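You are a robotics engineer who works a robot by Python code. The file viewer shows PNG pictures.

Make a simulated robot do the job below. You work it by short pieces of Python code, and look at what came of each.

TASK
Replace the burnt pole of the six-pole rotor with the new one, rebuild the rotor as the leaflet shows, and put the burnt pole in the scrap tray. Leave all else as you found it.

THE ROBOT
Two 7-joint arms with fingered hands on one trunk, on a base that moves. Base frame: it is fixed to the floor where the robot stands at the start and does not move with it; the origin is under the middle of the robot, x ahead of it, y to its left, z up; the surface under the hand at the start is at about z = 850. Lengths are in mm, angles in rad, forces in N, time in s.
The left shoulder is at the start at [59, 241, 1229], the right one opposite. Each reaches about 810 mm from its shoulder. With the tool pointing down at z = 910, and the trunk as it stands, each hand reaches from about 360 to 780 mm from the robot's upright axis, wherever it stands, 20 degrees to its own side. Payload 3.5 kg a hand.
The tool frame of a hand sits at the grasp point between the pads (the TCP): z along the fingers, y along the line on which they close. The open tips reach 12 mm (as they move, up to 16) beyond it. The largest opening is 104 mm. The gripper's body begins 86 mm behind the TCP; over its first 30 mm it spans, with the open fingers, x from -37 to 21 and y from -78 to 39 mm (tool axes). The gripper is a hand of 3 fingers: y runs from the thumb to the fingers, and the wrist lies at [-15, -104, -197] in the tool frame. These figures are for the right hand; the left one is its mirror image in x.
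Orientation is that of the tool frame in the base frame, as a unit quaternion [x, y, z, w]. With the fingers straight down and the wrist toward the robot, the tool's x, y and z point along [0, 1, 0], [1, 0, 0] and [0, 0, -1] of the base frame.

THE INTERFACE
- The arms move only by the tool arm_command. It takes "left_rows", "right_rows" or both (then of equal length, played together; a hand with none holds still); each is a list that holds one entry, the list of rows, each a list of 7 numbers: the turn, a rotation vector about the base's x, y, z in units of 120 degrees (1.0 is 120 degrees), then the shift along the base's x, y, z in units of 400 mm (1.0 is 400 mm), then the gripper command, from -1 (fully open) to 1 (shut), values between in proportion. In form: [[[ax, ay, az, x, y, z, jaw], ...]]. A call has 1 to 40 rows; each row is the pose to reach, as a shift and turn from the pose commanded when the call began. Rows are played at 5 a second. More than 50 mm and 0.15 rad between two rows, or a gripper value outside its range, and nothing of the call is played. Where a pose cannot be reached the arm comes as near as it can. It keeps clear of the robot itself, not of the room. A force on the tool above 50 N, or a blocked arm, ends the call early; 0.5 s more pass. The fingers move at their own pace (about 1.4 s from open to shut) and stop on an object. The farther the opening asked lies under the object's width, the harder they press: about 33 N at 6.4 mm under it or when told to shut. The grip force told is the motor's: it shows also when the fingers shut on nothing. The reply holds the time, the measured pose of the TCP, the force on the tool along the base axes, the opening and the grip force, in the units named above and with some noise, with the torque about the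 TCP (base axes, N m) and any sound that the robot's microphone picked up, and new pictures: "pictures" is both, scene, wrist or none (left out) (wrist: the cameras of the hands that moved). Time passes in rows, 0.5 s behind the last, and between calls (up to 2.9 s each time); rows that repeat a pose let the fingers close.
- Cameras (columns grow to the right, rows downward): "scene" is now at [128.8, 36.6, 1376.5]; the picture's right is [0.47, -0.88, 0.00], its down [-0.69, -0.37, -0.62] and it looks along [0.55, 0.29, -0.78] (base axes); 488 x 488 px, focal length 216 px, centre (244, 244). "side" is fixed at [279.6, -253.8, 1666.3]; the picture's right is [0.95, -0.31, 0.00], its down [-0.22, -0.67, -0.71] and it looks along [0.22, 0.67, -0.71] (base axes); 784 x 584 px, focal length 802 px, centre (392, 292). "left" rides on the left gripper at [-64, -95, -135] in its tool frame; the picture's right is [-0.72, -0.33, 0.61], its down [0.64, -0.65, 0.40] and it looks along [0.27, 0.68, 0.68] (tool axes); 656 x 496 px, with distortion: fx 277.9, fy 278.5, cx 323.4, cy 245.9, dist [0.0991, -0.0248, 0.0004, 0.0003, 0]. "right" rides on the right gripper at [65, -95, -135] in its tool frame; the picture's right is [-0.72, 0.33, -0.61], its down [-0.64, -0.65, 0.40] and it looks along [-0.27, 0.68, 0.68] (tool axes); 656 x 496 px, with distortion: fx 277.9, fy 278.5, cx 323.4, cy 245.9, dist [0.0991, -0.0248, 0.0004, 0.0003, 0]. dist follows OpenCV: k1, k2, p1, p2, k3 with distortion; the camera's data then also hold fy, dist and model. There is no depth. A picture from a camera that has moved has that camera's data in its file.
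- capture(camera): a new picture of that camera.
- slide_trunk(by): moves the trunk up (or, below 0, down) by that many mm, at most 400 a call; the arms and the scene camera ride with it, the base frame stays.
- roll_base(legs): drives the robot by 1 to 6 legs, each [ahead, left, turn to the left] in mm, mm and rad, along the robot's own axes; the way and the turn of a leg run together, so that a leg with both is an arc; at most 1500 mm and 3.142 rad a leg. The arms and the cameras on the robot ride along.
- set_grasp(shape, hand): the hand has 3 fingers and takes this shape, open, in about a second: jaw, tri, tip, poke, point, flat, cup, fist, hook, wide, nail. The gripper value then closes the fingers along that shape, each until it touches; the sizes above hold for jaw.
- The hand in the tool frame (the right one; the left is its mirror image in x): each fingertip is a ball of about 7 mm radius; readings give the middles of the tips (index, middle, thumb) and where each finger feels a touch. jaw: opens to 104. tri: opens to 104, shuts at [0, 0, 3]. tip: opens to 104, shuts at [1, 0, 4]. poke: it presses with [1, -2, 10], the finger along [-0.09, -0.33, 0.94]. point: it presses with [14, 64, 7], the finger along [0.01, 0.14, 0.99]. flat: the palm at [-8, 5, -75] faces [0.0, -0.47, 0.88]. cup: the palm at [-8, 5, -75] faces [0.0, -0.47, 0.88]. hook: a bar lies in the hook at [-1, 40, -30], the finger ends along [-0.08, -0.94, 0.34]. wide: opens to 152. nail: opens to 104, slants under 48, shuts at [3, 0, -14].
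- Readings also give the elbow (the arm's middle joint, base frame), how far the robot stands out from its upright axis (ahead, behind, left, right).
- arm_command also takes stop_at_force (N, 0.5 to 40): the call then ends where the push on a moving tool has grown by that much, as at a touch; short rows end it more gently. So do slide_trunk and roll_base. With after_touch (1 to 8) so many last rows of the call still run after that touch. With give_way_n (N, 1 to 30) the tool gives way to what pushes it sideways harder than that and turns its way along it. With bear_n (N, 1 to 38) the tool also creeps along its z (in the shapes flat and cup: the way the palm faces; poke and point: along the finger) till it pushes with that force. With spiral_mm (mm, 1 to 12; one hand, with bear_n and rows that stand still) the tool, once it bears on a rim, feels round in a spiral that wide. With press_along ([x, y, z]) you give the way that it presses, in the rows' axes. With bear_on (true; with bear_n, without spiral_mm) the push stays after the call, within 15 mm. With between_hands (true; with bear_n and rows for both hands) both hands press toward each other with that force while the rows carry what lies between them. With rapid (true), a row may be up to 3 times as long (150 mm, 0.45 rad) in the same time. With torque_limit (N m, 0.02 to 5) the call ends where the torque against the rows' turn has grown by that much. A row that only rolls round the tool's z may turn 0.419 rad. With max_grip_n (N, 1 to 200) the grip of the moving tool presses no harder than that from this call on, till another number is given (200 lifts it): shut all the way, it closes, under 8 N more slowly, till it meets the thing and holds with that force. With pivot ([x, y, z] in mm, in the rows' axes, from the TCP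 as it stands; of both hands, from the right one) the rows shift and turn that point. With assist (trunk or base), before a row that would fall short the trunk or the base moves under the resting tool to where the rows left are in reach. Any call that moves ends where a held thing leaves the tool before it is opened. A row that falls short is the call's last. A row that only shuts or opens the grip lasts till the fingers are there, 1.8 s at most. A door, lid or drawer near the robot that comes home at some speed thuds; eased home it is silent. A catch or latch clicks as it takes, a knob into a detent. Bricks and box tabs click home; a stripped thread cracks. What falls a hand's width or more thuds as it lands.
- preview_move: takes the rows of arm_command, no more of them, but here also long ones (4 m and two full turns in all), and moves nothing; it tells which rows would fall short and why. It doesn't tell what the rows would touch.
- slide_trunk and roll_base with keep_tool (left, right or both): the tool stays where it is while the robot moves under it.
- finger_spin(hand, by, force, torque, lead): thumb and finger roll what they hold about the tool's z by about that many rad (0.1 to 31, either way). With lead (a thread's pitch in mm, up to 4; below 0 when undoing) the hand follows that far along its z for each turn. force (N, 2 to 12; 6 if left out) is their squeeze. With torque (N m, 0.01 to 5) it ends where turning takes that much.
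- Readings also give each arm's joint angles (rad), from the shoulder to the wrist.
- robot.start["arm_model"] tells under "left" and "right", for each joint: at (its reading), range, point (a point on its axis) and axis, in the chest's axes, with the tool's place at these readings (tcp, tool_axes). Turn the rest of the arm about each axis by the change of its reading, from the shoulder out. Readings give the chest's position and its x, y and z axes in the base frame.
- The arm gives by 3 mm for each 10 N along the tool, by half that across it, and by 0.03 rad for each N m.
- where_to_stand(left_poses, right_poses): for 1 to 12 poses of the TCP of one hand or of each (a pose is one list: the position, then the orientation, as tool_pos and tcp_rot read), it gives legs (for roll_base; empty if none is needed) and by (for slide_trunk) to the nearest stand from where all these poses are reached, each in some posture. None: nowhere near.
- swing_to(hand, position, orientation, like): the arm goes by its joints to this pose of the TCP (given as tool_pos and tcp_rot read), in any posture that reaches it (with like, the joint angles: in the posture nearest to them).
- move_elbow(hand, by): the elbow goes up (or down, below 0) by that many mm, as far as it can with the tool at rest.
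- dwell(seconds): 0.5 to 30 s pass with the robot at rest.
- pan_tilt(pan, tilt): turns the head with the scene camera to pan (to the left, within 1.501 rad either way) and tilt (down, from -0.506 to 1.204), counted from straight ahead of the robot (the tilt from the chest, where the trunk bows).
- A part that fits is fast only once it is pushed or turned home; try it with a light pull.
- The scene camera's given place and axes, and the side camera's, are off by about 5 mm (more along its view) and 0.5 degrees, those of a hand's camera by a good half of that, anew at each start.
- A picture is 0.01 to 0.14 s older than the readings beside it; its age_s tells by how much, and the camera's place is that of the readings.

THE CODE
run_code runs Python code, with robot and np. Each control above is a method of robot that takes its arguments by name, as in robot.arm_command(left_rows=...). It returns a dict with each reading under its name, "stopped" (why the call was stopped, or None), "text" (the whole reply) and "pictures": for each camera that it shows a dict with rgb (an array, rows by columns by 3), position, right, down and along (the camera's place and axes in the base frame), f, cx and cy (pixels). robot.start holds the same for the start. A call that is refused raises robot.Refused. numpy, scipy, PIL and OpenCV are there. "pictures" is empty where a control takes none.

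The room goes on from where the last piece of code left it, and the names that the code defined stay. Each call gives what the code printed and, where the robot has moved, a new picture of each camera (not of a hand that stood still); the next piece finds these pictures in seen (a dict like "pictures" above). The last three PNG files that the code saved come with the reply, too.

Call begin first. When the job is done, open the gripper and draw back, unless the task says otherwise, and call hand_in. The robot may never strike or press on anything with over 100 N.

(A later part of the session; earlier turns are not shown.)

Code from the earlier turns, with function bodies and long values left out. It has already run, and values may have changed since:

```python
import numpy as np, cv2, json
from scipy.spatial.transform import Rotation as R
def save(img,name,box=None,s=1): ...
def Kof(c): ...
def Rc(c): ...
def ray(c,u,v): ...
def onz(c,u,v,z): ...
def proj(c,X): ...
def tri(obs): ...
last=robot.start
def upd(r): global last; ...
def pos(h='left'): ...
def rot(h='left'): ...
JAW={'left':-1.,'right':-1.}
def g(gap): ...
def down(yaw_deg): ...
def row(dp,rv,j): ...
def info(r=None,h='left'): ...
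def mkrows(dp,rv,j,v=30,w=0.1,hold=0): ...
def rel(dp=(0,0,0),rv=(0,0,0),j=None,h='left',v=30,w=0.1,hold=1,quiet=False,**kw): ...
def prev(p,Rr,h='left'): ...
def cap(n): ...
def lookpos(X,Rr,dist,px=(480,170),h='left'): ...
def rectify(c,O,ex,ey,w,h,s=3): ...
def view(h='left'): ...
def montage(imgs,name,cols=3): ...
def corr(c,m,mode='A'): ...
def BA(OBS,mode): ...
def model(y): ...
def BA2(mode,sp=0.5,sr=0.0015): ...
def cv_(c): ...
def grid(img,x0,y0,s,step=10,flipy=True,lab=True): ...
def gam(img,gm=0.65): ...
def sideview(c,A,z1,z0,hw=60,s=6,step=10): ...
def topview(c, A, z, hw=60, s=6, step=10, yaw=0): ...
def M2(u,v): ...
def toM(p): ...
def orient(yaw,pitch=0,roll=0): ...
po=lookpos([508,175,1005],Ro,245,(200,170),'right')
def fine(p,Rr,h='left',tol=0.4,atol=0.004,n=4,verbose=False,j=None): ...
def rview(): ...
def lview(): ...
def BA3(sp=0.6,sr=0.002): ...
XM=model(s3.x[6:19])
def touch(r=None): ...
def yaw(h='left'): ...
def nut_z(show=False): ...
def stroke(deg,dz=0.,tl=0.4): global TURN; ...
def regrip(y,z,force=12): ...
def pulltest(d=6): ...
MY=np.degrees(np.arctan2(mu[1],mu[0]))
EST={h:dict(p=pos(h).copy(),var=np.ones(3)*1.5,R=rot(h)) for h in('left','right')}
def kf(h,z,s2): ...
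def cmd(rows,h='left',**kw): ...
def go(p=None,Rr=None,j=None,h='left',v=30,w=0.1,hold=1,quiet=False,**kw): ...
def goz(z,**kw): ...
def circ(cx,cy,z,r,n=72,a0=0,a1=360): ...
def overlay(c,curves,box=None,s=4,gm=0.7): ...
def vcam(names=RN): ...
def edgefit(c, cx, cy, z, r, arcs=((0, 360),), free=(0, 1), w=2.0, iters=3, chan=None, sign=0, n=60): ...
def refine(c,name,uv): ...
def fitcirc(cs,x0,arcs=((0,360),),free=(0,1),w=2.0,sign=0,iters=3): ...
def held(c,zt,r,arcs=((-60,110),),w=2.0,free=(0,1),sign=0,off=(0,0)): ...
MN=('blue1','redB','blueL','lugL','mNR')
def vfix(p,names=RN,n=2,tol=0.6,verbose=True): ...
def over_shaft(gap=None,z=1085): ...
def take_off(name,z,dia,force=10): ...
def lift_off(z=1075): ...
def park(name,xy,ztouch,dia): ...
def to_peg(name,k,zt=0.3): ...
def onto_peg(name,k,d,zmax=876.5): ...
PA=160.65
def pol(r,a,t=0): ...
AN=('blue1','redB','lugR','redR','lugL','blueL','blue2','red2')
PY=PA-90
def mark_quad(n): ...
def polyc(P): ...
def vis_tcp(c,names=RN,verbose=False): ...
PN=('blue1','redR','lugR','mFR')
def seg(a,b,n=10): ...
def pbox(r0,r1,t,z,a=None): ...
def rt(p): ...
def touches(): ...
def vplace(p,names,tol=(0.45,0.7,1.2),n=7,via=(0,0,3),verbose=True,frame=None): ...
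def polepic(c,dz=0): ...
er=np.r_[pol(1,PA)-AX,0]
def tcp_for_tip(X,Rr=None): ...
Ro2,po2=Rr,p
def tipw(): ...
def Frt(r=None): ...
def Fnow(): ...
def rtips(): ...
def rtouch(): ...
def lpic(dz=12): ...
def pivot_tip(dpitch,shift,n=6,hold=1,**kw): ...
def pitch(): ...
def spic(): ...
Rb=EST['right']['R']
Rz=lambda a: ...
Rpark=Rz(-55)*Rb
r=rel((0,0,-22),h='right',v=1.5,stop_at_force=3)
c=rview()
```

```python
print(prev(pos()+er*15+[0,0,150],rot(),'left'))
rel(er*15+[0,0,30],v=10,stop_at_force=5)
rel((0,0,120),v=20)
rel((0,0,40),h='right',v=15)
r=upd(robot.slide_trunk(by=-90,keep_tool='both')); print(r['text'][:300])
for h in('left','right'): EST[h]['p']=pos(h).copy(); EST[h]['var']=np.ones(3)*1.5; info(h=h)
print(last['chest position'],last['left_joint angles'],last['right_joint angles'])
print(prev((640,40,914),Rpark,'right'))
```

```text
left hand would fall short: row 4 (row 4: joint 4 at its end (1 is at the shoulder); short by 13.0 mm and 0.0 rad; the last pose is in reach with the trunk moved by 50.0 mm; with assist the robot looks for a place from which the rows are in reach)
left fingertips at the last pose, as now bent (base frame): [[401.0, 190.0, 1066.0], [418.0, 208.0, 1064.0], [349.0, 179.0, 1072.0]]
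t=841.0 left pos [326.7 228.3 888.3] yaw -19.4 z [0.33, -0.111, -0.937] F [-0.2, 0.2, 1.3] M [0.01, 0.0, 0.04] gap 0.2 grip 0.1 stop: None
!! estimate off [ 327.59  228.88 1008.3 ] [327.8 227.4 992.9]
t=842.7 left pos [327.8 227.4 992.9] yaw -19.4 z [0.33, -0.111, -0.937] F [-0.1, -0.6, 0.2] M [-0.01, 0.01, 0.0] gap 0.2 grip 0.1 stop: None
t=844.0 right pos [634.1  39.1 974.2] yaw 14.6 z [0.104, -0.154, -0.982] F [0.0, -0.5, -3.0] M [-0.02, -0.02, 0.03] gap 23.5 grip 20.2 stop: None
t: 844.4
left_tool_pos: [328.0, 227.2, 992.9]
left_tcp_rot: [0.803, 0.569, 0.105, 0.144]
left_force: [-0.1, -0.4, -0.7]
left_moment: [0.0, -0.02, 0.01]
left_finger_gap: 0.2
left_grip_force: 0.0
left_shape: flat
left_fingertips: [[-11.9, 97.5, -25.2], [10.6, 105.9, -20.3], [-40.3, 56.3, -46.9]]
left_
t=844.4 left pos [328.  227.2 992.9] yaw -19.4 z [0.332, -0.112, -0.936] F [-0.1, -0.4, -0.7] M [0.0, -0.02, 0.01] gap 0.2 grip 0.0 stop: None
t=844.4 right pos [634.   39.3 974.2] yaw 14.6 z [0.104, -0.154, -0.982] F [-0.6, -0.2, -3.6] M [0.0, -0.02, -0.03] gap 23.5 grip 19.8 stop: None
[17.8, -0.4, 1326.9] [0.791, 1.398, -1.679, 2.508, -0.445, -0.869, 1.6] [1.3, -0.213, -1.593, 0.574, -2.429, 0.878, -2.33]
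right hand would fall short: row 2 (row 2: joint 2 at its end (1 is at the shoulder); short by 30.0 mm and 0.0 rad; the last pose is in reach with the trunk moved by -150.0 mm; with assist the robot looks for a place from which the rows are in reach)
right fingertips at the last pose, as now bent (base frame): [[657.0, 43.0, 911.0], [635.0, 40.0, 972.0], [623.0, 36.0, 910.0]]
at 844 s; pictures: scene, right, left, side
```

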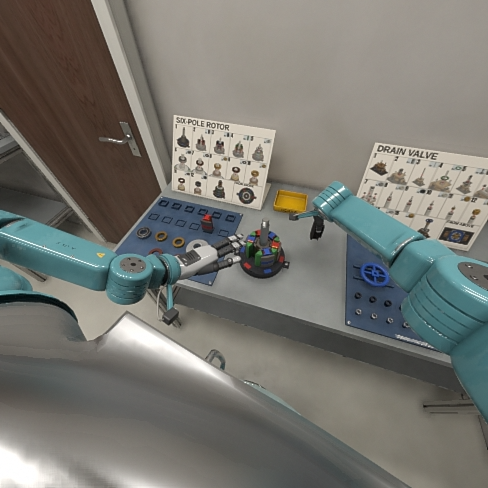

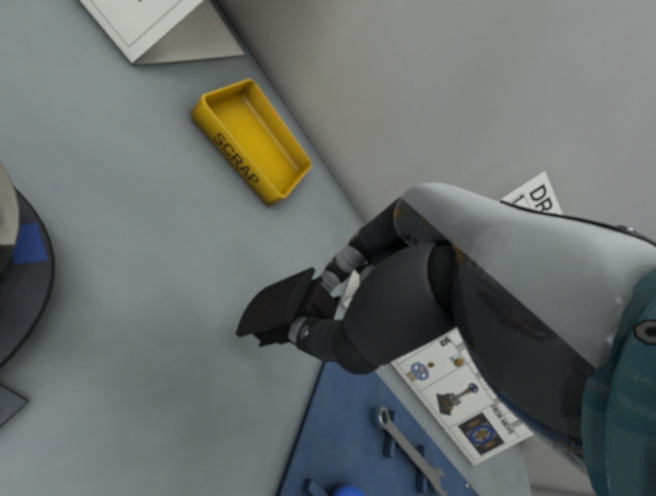

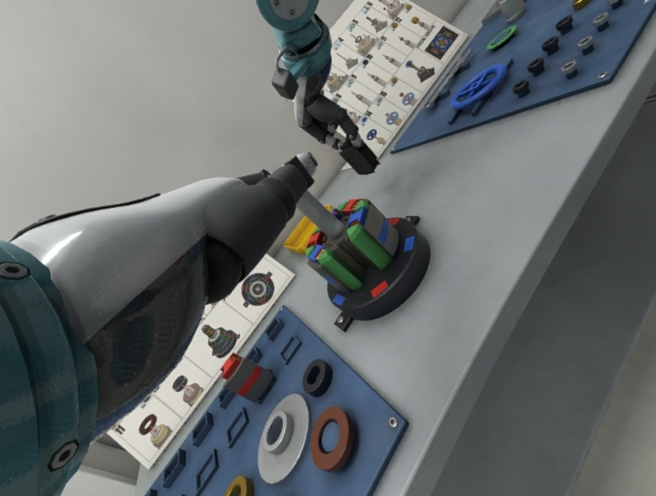

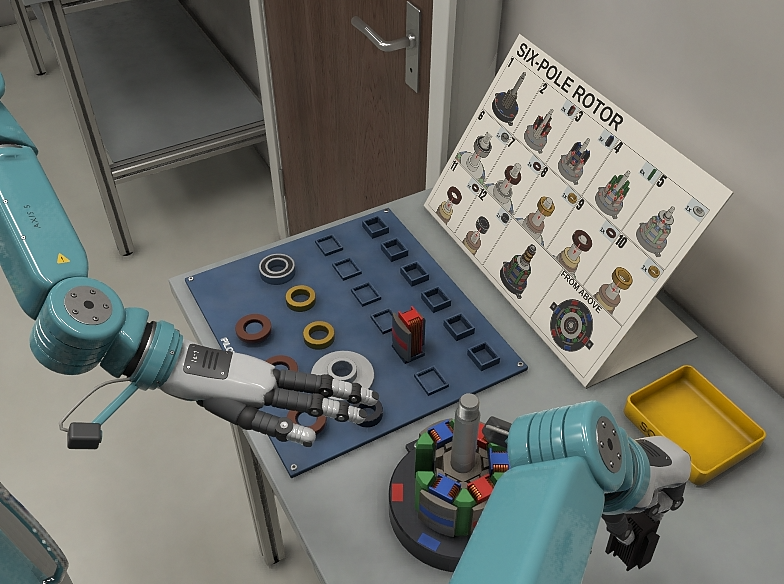

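```python
upd(robot.set_grasp(shape='tip',hand='left')); JAW['left']=-1
EST['left']['R']=rot()
print(prev((430,380,1010),down(30),'left'))
go((430,380,1010),down(30),j=g(50),v=25)
r=upd(robot.slide_trunk(by=-95,keep_tool='both')); print(r['stopped'])
for h in('left','right'): EST[h]['p']=pos(h).copy(); EST[h]['var']=np.ones(3)*1.5; info(h=h)
print(last['chest position'],last['left_joint angles'],last['right_joint angles'])
print(prev((634,40,914),Rpark,'right'))
```

```text
every row is in reach
left fingertips at the last pose, as now bent (base frame): [[481.0, 410.0, 1009.0], [423.0, 387.0, 1056.0], [388.0, 347.0, 1007.0]]
t=848.0 left pos [ 431.4  382.2 1009.1] yaw 30.1 z [-0.002, -0.003, -1.0] F [0.1, 1.2, -1.1] M [0.03, -0.02, -0.01] gap 49.2 grip 0.0 stop: None
None
t=850.1 left pos [ 431.7  381.5 1009.4] yaw 30.0 z [0.002, -0.004, -1.0] F [0.0, -0.6, 0.2] M [0.03, 0.03, -0.03] gap 49.2 grip 0.0 stop: None
t=850.1 right pos [635.5  38.9 972.3] yaw 14.6 z [0.104, -0.154, -0.982] F [0.2, -0.4, -3.6] M [0.02, 0.01, -0.01] gap 23.1 grip 19.7 stop: None
[38.7, 0.2, 1231.9] [1.391, 1.426, -1.353, 2.285, 0.859, -1.435, 1.433] [1.518, -0.044, -1.538, 1.009, -2.386, 1.168, -2.243]
every row is in reach
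right fingertips at the last pose, as now bent (base frame): [[649.0, 44.0, 913.0], [627.0, 40.0, 974.0], [614.0, 35.0, 912.0]]
at 850 s; pictures: scene, left, side
```

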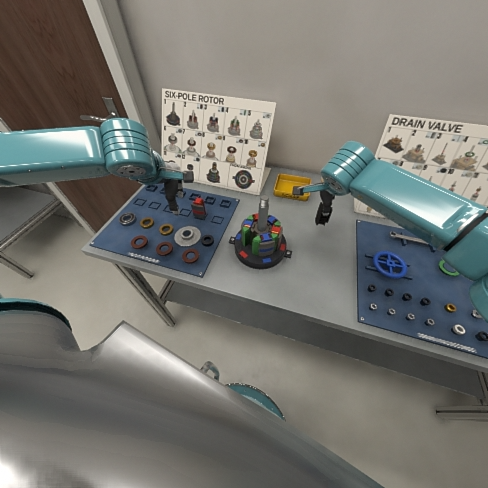

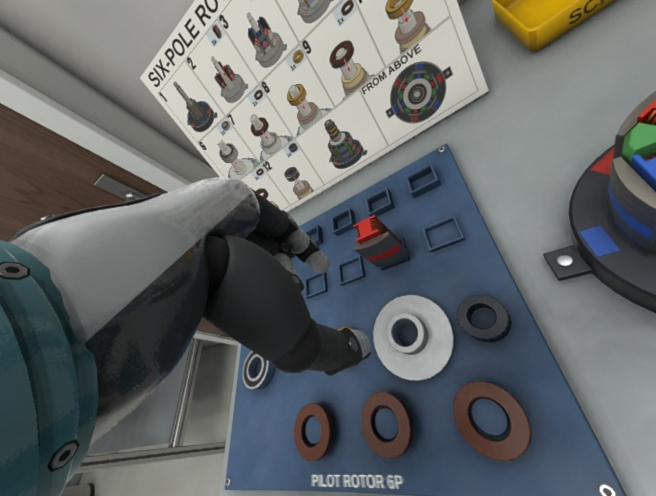

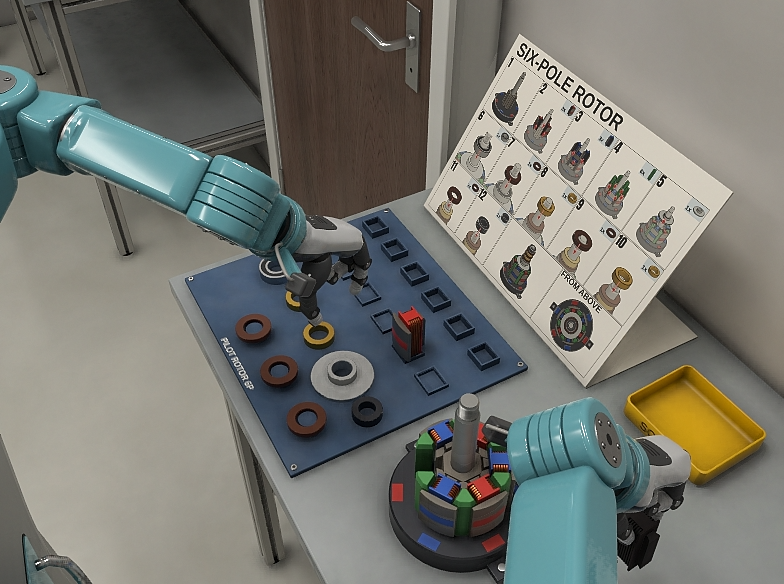

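```python
go((635,39,930),None,h='right',v=10,stop_at_force=3)
r=rel((0,0,-20),h='right',v=1.5,stop_at_force=3)
upd(robot.dwell(seconds=0.5)); info(h='right'); print(last['right_mean force'],last['right_touch'])
c=rview(); save(c,'r.png',box=(180,200,420,400),s=4)
c=robot.capture(camera='scene')['pictures']['scene']; save(c,'scene.png',box=(280,160,380,260),s=8)
```

```text
t=852.2 right pos [635.5  38.8 930.7] yaw 14.6 z [0.104, -0.154, -0.982] F [-0.3, -0.2, -3.1] M [-0.01, -0.01, 0.03] gap 23.5 grip 19.7 stop: None
t=856.0 right pos [634.6  39.9 912.6] yaw 14.7 z [0.102, -0.155, -0.983] F [0.8, -0.3, -2.7] M [0.0, 0.05, -0.01] gap 23.5 grip 19.5 stop: stopped in row 15 (right hand): the force on the tool changed by as much as was asked; the commanded pose now lies on the row's line, as far along as the tool got
t=856.5 right pos [634.6  39.9 912.6] yaw 14.8 z [0.105, -0.154, -0.982] F [0.5, 1.1, -2.3] M [0.01, 0.02, 0.01] gap 23.5 grip 20.3 stop: None
[0.2, 0.01, -2.19] [[-0.1, 11.7, 3.5], None, [0.0, -15.2, 3.5]]
at 857 s; pictures: scene, right, side, r.png, scene.png
```

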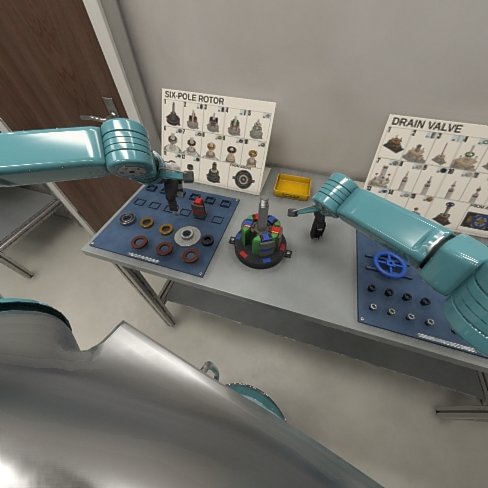

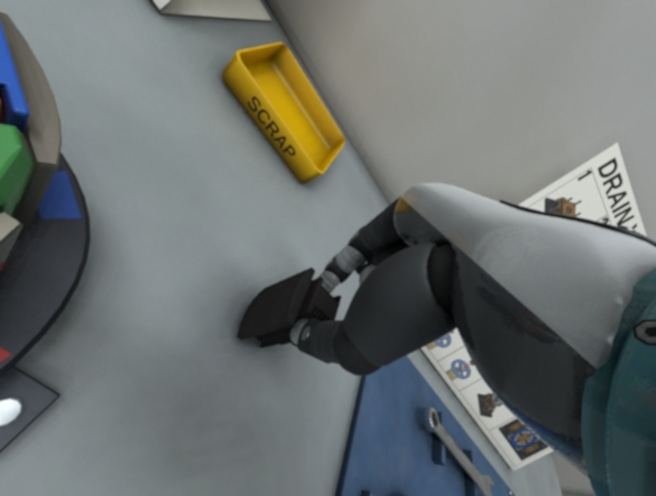

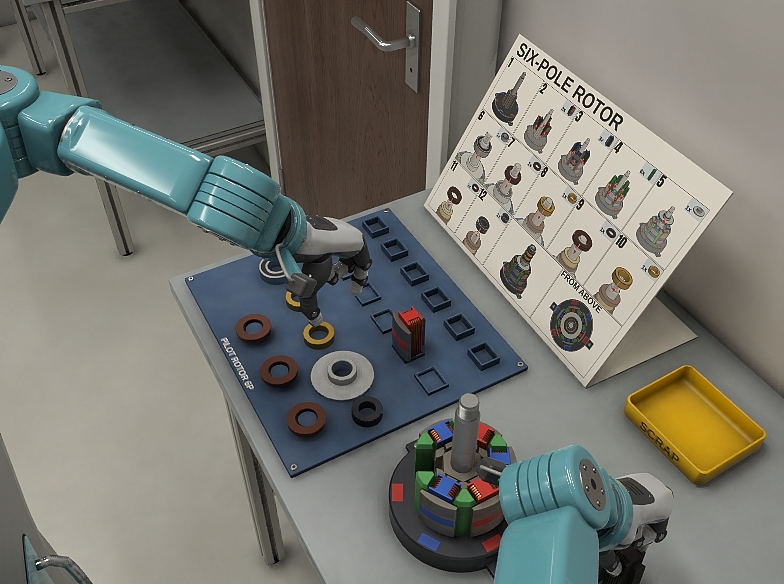

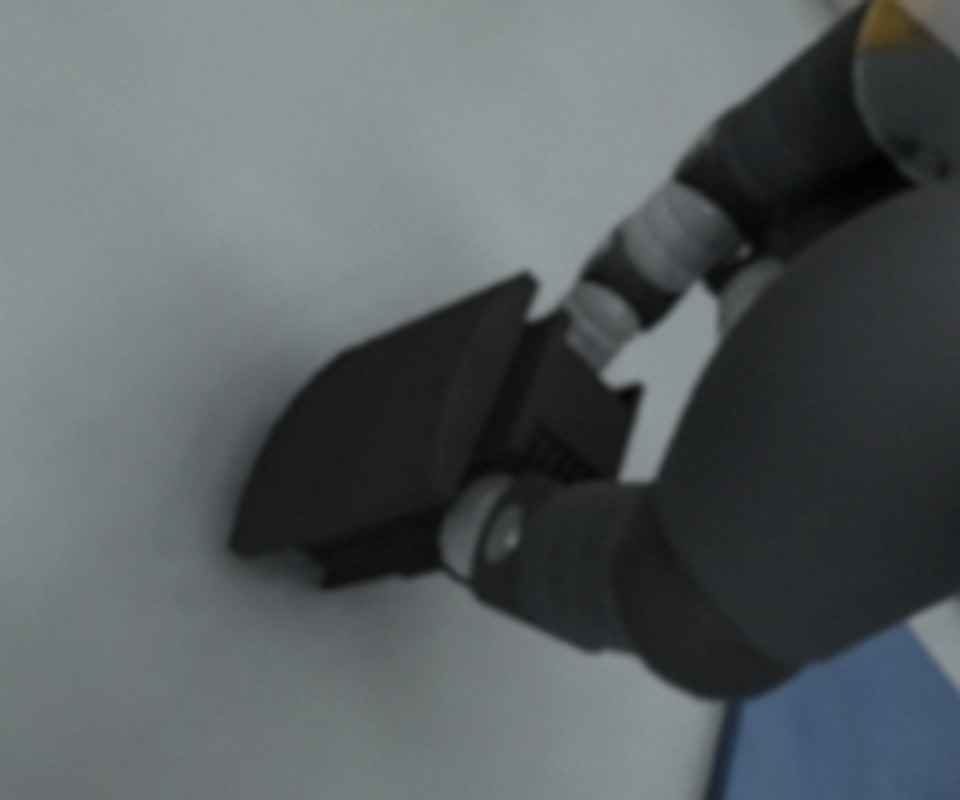

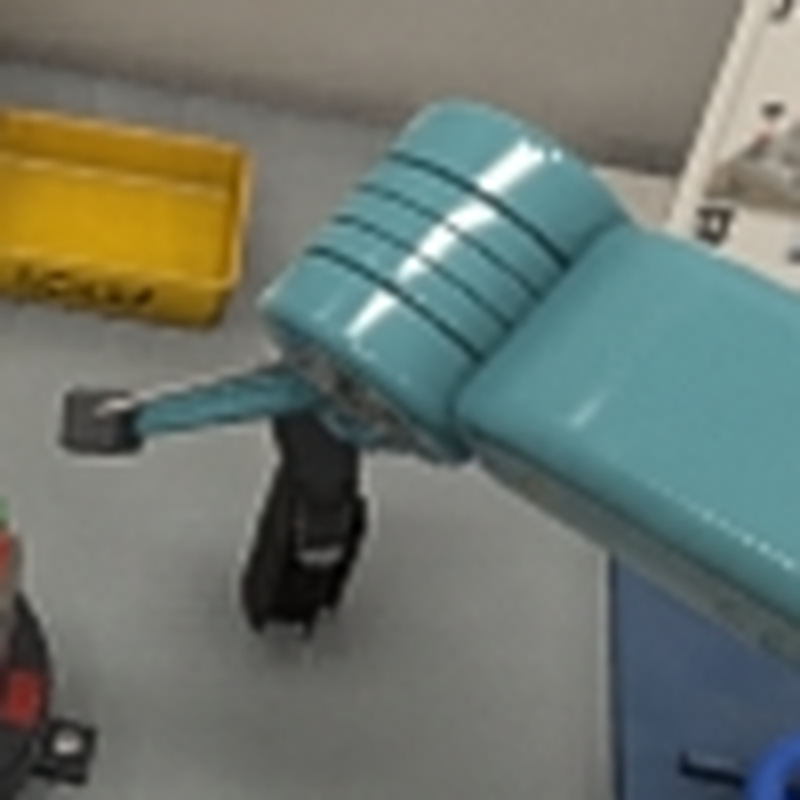

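```python
rel((0,0,-1.5),h='right',v=1.5,quiet=True); upd(robot.dwell(seconds=0.5)); print(last['right_mean force'],last['right_touch'],pos('right'))
def polemodel(C,a,ztop,tilt=None):
    # C: xy of coil centre (r=38.5); a: azimuth of outward direction
    a=np.radians(a); e1=np.array([np.cos(a),np.sin(a),0]); e2=np.array([-np.sin(a),np.cos(a),0]); O=np.r_[C[:2],ztop]
    P=lambda r,t,z:O+e1*(r-38.5)+e2*t+np.array([0,0,z])
    def seg(A,B,n=14): return np.linspace(A,B,n)
    cv=[]
    ts=np.linspace(-21,21,14)
    for z in(-8,-60): cv.append(np.array([P(np.sqrt(58**2-t*t),t,z) for t in ts]))
    for t in(-21,21): cv.append(seg(P(54,t,-8),P(54,t,-60)))
    q=[(28,-13.3),(49,-13.3),(49,13.3),(28,13.3)]
    for k in range(4): cv.append(seg(P(*q[k],0),P(*q[(k+1)%4],0),8))
    for k in range(4): cv.append(seg(P(*q[k],-68),P(*q[(k+1)%4],-68),8))
    return cv
c=rview(); p=pos('right')+rot('right').apply([0,-1.7,3.5])
save(overlay(c,polemodel(p,105.75,p[2]+11),box=(200,230,380,380),s=7,gm=0.5),'r.png')
```

```text
[0.2, -0.62, 1.22] [[0.6, 12.5, 3.3], None, [-0.2, -13.9, 2.8]] [634.8  39.8 912.2]
at 858 s; pictures: scene, side, r.png
```

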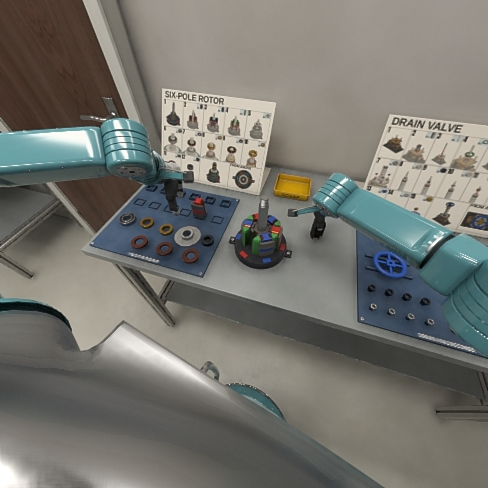

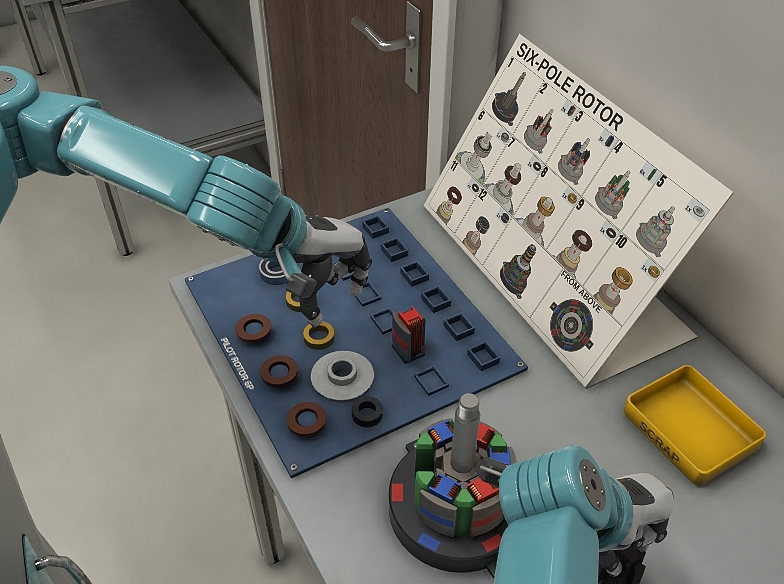

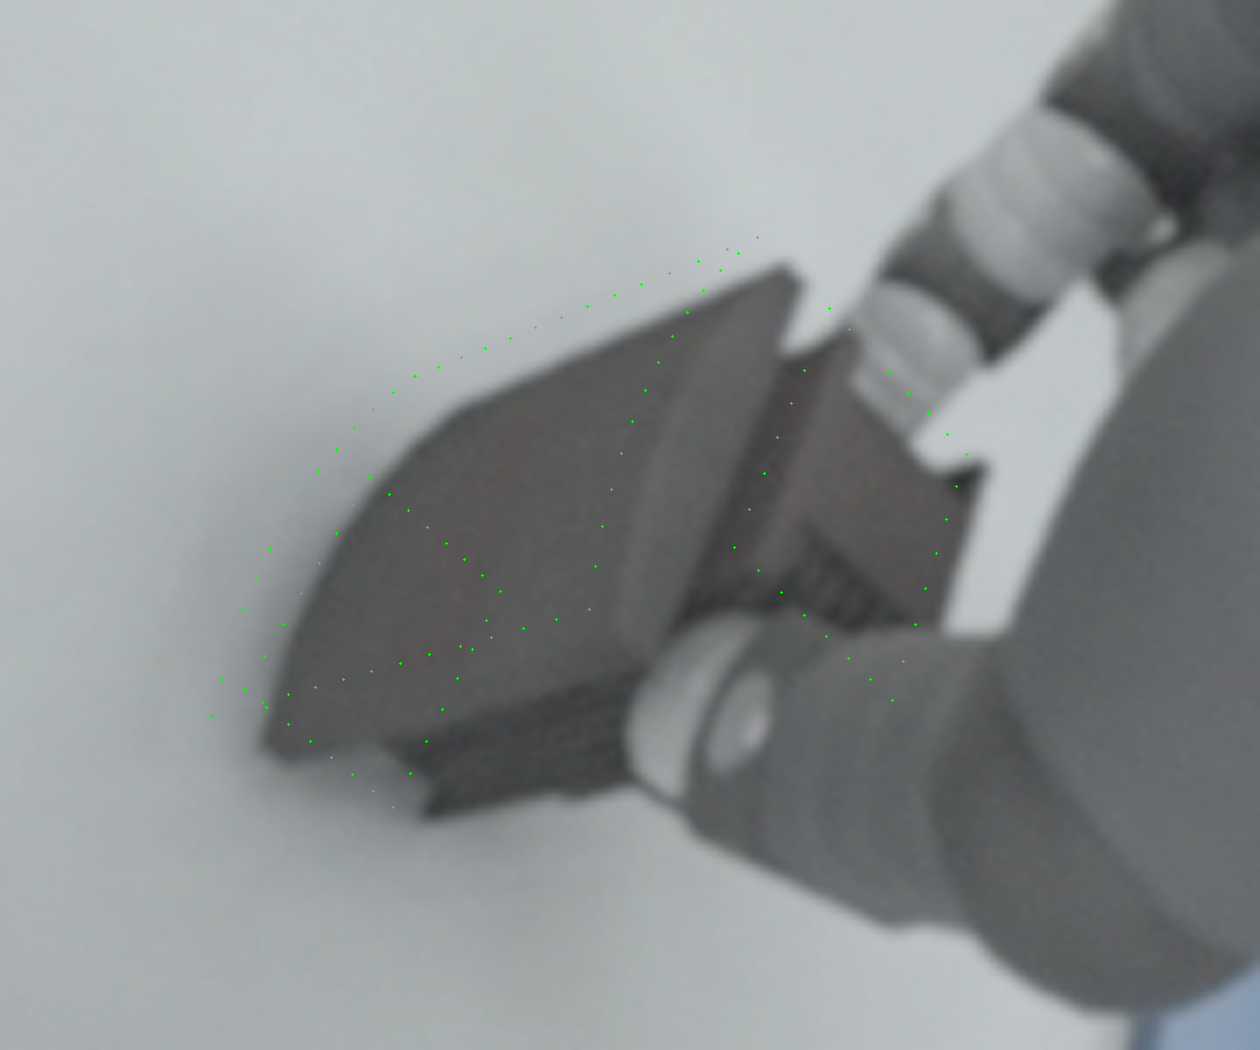

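```python
BURNT=dict(p=pos('right').copy(),R=EST['right']['R'])
z3=(0,0,0)
cmd([row(z3,z3,g(x)) for x in (14,18,21,24,27,30,34,38,44,44)],'right')
c=rview(); im0=gam(c['rgb'][230:380,200:380],0.5)
rel((0,0,40),h='right',v=8,stop_at_force=3)
rel((0,0,50),h='right',v=20)
c=rview(); BURNT['view']=c
montage([cv2.resize(im0,None,fx=4,fy=4,interpolation=cv2.INTER_CUBIC),overlay(c,polemodel(p,105.75,p[2]+11),s=5,gm=0.5)],'r.png',2)
```

```text
t=863.1 right pos [635.3  39.9 951. ] yaw 14.8 z [0.103, -0.153, -0.983] F [0.2, 0.2, -0.2] M [0.0, -0.01, 0.03] gap 44.9 grip 0.0 stop: None
t=864.2 right pos [ 635.5   37.7 1003.8] yaw 14.8 z [0.103, -0.153, -0.983] F [0.8, 0.8, -0.8] M [-0.01, -0.01, -0.01] gap 44.9 grip 0.0 stop: None
at 864 s; pictures: scene, right, side, r.png
```

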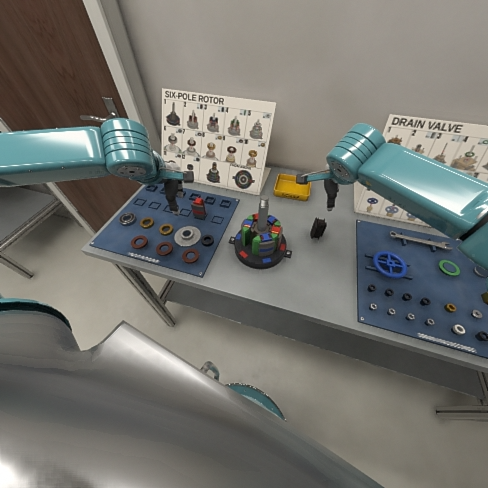

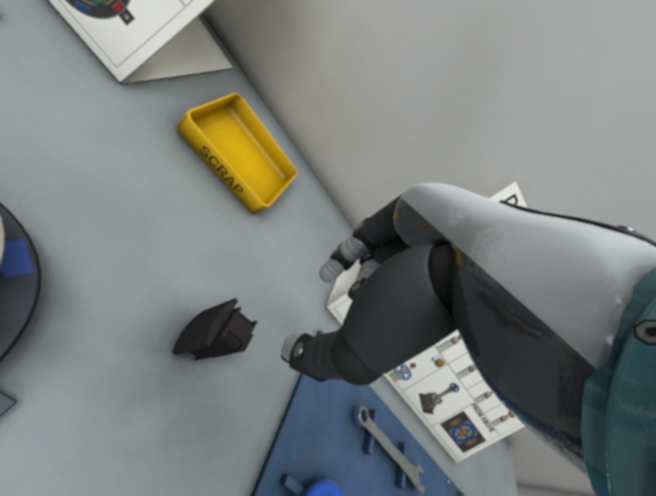

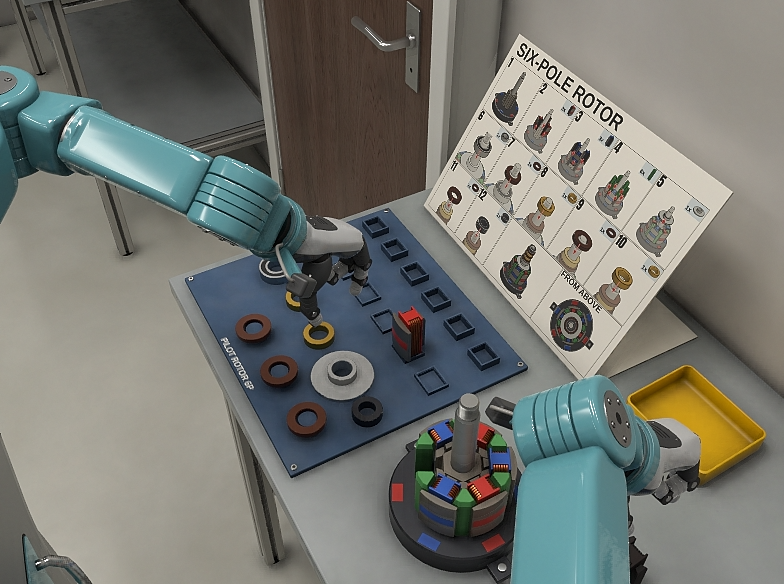

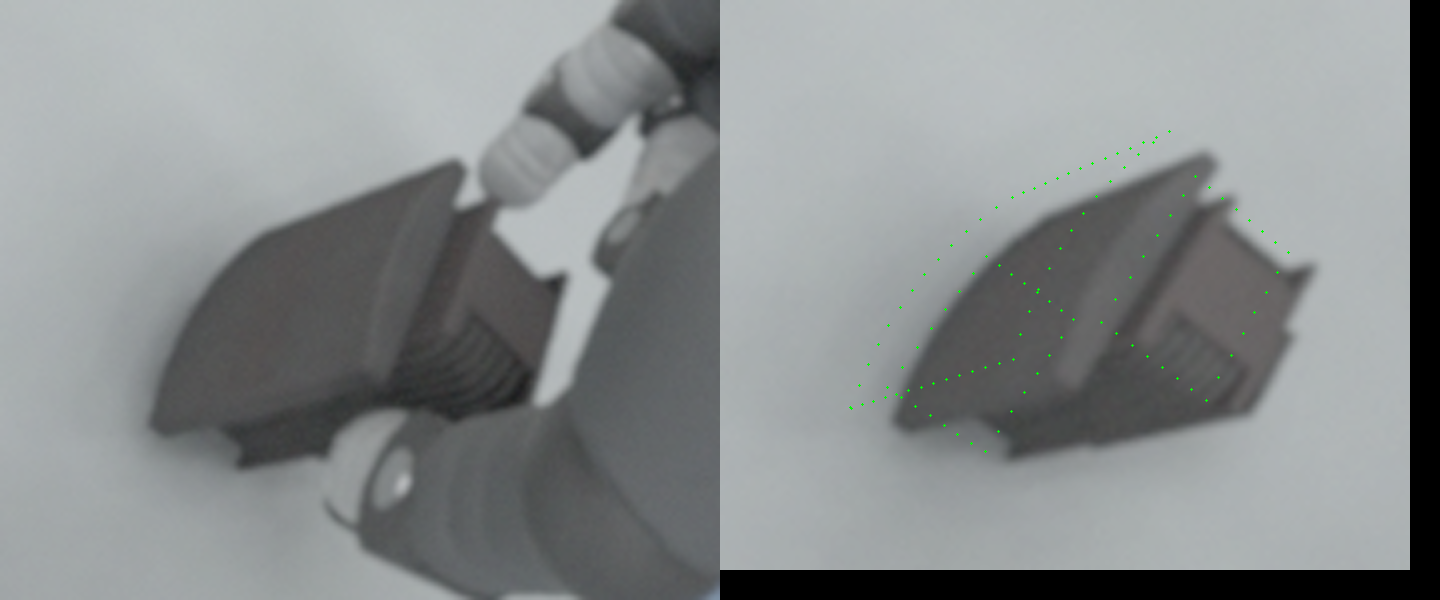

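```python
go((580,-10,1030),None,h='right',j=g(5),v=25)
go(po2+[30,-30,70],Ro2,h='right',v=25)
go(po2,Ro2,h='right',v=15,stop_at_force=4)
print(prev(np.r_[pol(75,PA),1040],down(PY),'left'))
go((430,280,1060),down(55),v=25)
go(np.r_[pol(75,PA),1040],down(PY),v=25)
c=vcam(PN); print(c['err'],c['tp'],pos())
save(c,'l.png',s=2); save(spic(),'sp.png')
```

```text
t=865.7 right pos [ 581.4  -10.4 1028.1] yaw 14.8 z [0.103, -0.153, -0.983] F [-0.1, -0.2, 0.1] M [-0.04, -0.01, 0.02] gap 5.1 grip 0.1 stop: None
t=868.4 right pos [ 534.1   40.7 1008. ] yaw 49.8 z [0.433, 0.515, -0.74] F [0.1, 0.1, 0.4] M [0.03, 0.03, -0.03] gap 5.2 grip 0.1 stop: None
t=872.1 right pos [502.9  70.7 934.9] yaw 49.8 z [0.431, 0.516, -0.74] F [-0.4, -0.3, 0.7] M [-0.02, 0.01, 0.0] gap 5.2 grip 0.0 stop: None
every row is in reach
left fingertips at the last pose, as now bent (base frame): [[448.0, 230.0, 1037.0], [427.0, 199.0, 1088.0], [426.0, 169.0, 1038.0]]
t=873.7 left pos [ 429.   280.6 1060.9] yaw 55.1 z [0.008, -0.0, -1.0] F [0.0, 0.2, -0.1] M [0.0, -0.01, 0.0] gap 49.2 grip 0.1 stop: None
t=875.2 left pos [ 435.4  201.7 1040.5] yaw 70.5 z [0.0, 0.0, -1.0] F [-0.2, -0.5, -0.9] M [0.0, -0.02, 0.0] gap 49.2 grip 0.0 stop: None
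0.31736248892725644 [ 436.47  202.04 1042.52] [ 435.4  201.7 1040.5]
at 875 s; pictures: scene, right, left, side, l.png, sp.png
```

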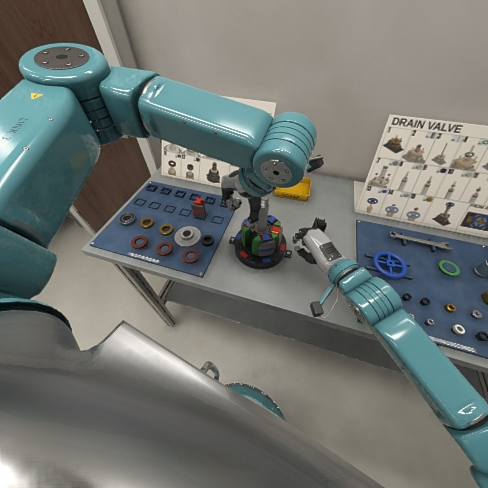

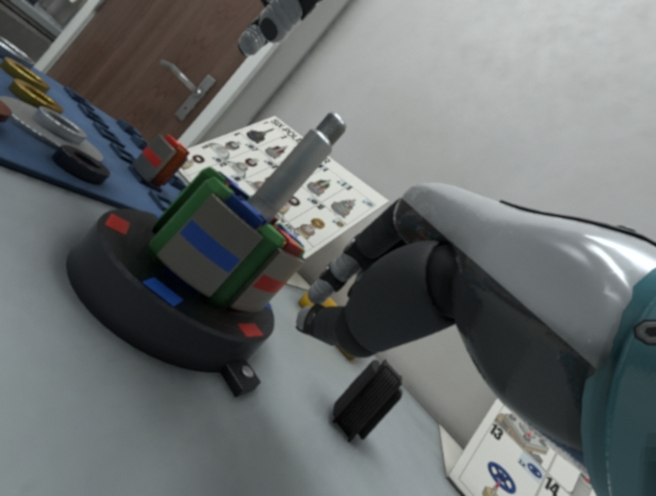

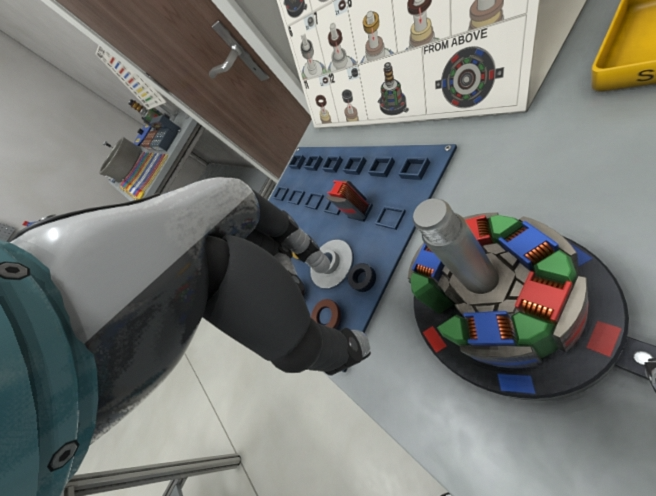

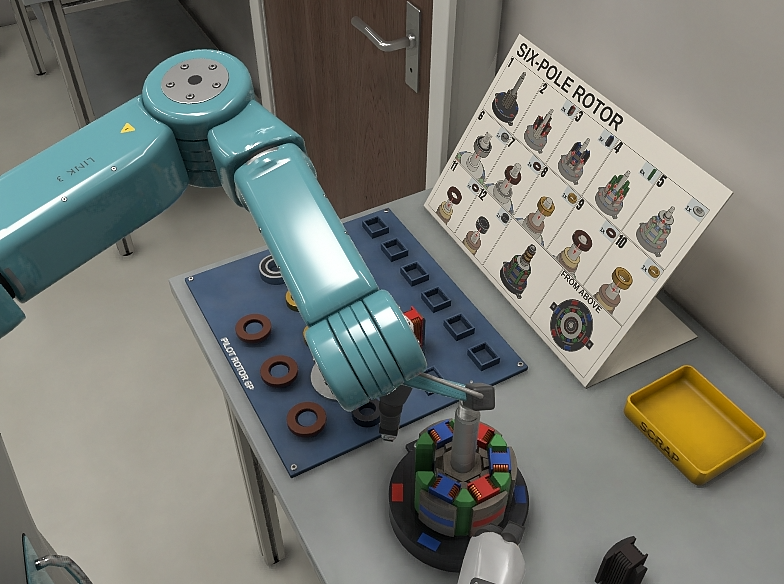

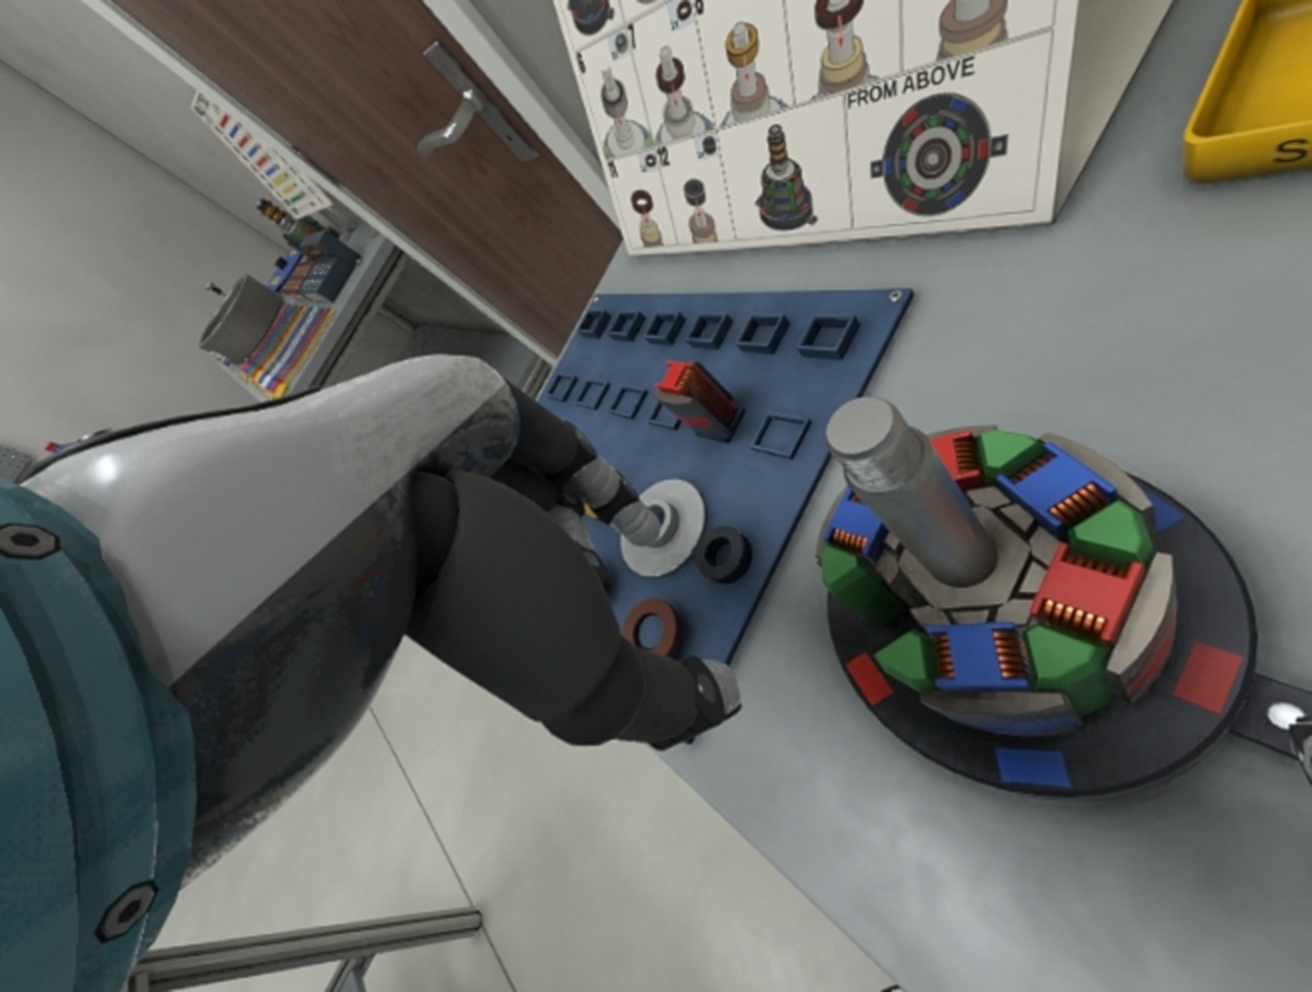

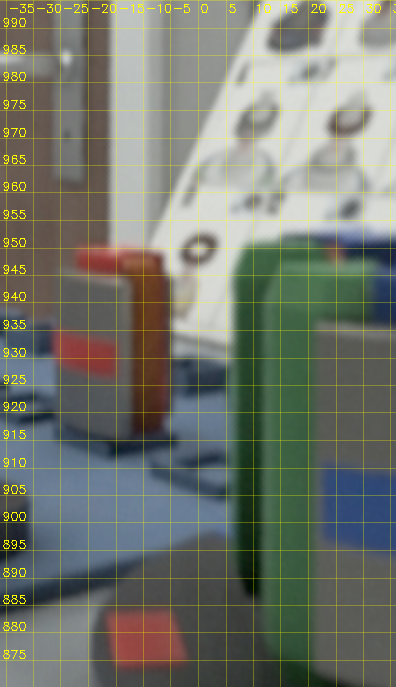

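```python
go((428,275,1000),down(PY),v=25)
go((428,275,975),down(PY),v=15,stop_at_force=4)
c=vcam(('blue1','redR','lugR','mFR','redB','lugL','mNR') if 'lugL' in XM else PN); print(c['err'],c['tp'],pos(), list(XM))
SLOTV=c
A=pol(36,PA)
montage([topview(c,A,942,36,12,5,PA+180),topview(c,A,948,36,12,5,PA+180)],'t.png',2)
```

```text
t=876.6 left pos [ 428.8  275.5 1000.9] yaw 70.5 z [0.0, 0.0, -1.0] F [0.2, -0.5, 0.3] M [0.01, 0.0, 0.04] gap 49.2 grip 0.1 stop: None
t=877.9 left pos [429.1 273.8 973.5] yaw 70.5 z [0.0, 0.002, -1.0] F [-0.4, 0.0, -1.4] M [0.02, -0.03, 0.0] gap 49.2 grip 0.0 stop: None
0.2176131084985303 [428.88 274.37 975.99] [429.1 273.8 973.5] ['redR', 'blue2', 'red2', 'blueL', 'redB', 'blue1', 'lugR', 'lugL', 'top', 'mFR', 'mNR']
at 878 s; pictures: scene, left, side, t.png
```

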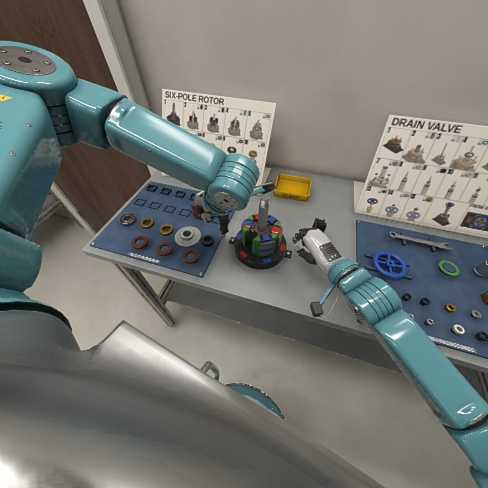

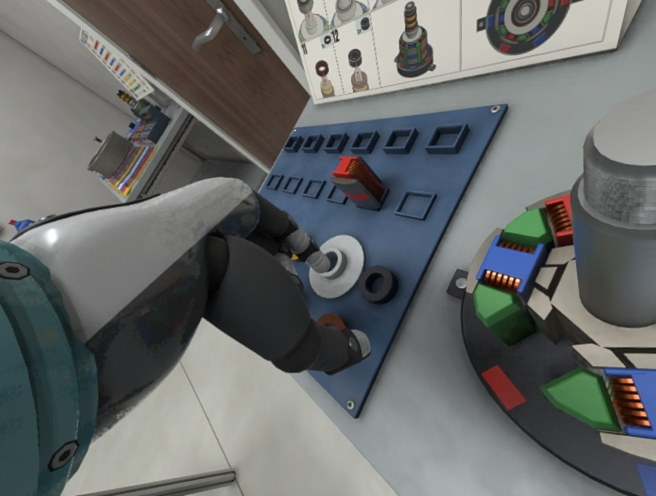

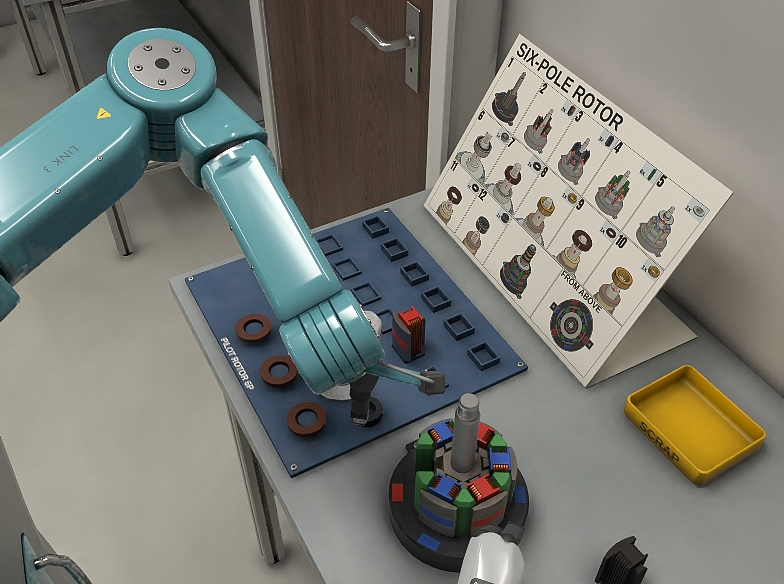

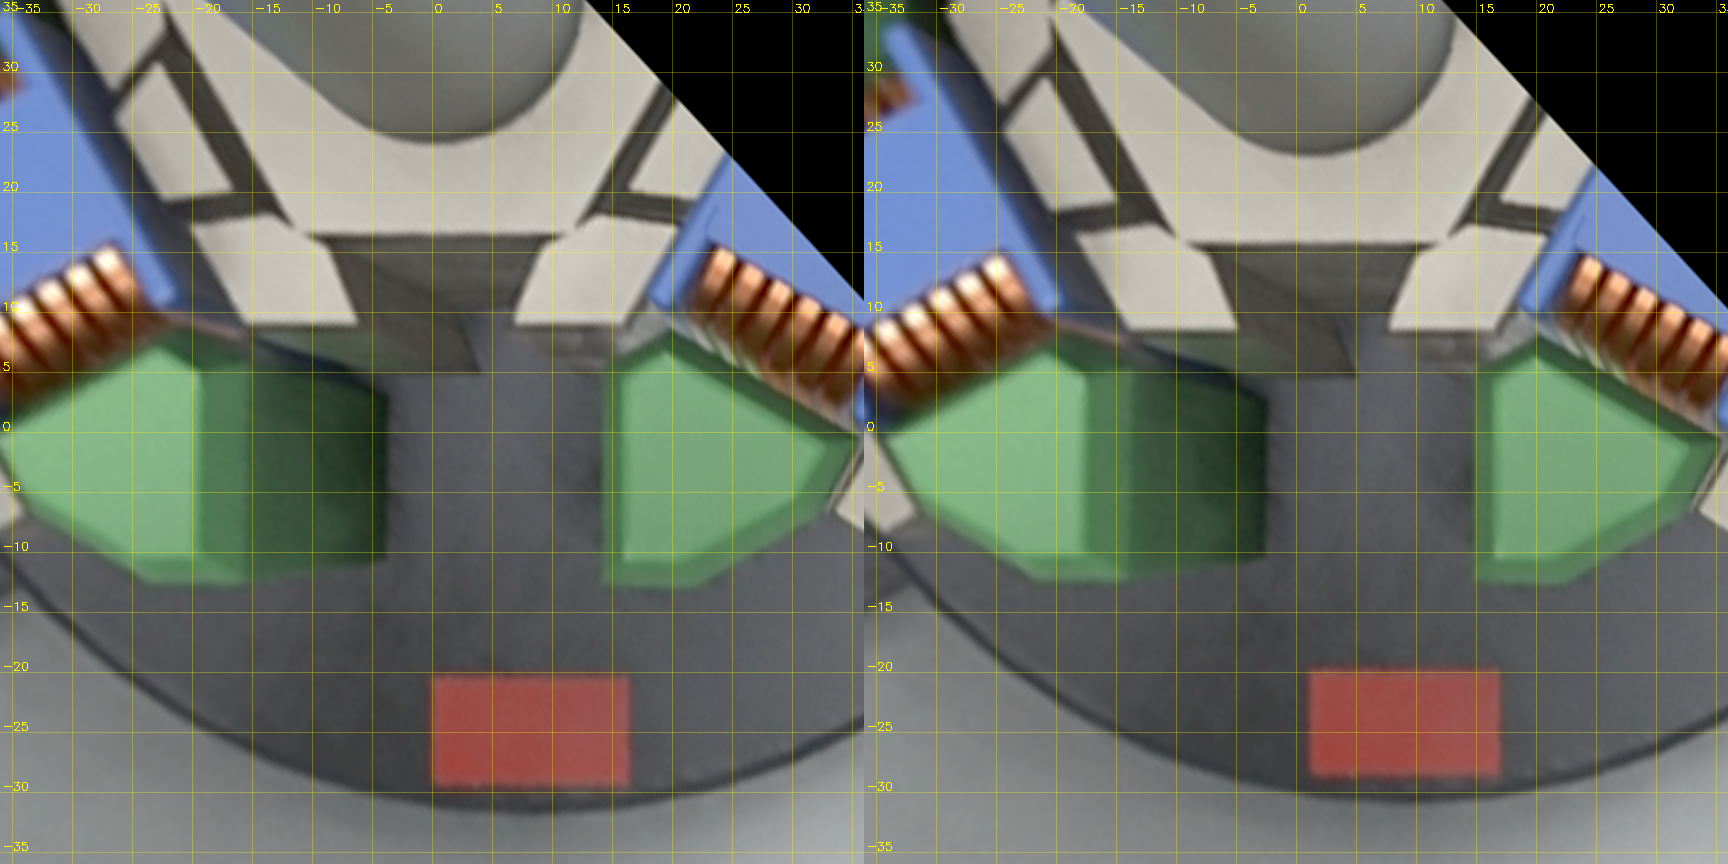

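```python
print(MN,AN)
go((440,300,1010),down(PY+5),v=25)
print(prev(np.r_[M2(209.5,90.5),960],down(MY+90),'left'))
go(np.r_[M2(209.5,90.5),1010],down(MY+90),j=g(44),v=25)
go(np.r_[M2(209.5,90.5),960],down(MY+90),v=15,stop_at_force=4)
c=lview(); v=vis_tcp(c,AN,True); print(v,pos(),last['left_joint angles'])
montage([topview(c,M2(207,92),928,32,12,5,MY),topview(SLOTV,M2(207,92),928,32,12,5,MY)],'t.png',2)
```

```text
('blue1', 'redB', 'blueL', 'lugL', 'mNR') ('blue1', 'redB', 'lugR', 'redR', 'lugL', 'blueL', 'blue2', 'red2')
t=878.9 left pos [ 440.5  299.2 1007.4] yaw 75.9 z [0.002, -0.0, -1.0] F [0.3, -0.2, -0.9] M [0.0, 0.01, -0.03] gap 49.2 grip 0.0 stop: None
every row is in reach
left fingertips at the last pose, as now bent (base frame): [[528.0, 439.0, 957.0], [525.0, 402.0, 1008.0], [539.0, 375.0, 959.0]]
t=880.5 left pos [ 535.1  407.2 1010.4] yaw 100.6 z [-0.002, -0.004, -1.0] F [-0.4, -0.1, 0.0] M [-0.03, 0.0, 0.01] gap 44.7 grip 0.1 stop: None
t=883.1 left pos [534.3 407.2 959.7] yaw 100.4 z [0.002, -0.002, -1.0] F [-0.6, 0.2, 0.6] M [0.04, 0.03, 0.0] gap 44.7 grip 0.0 stop: None
(array([534.3, 407.2, 959.7]), array([0., 0., 0.]), 9.0) [534.3 407.2 959.7] [1.852, 0.71, -2.107, 1.358, 1.346, -1.653, 2.391]
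at 883 s; pictures: scene, left, side, t.png
```

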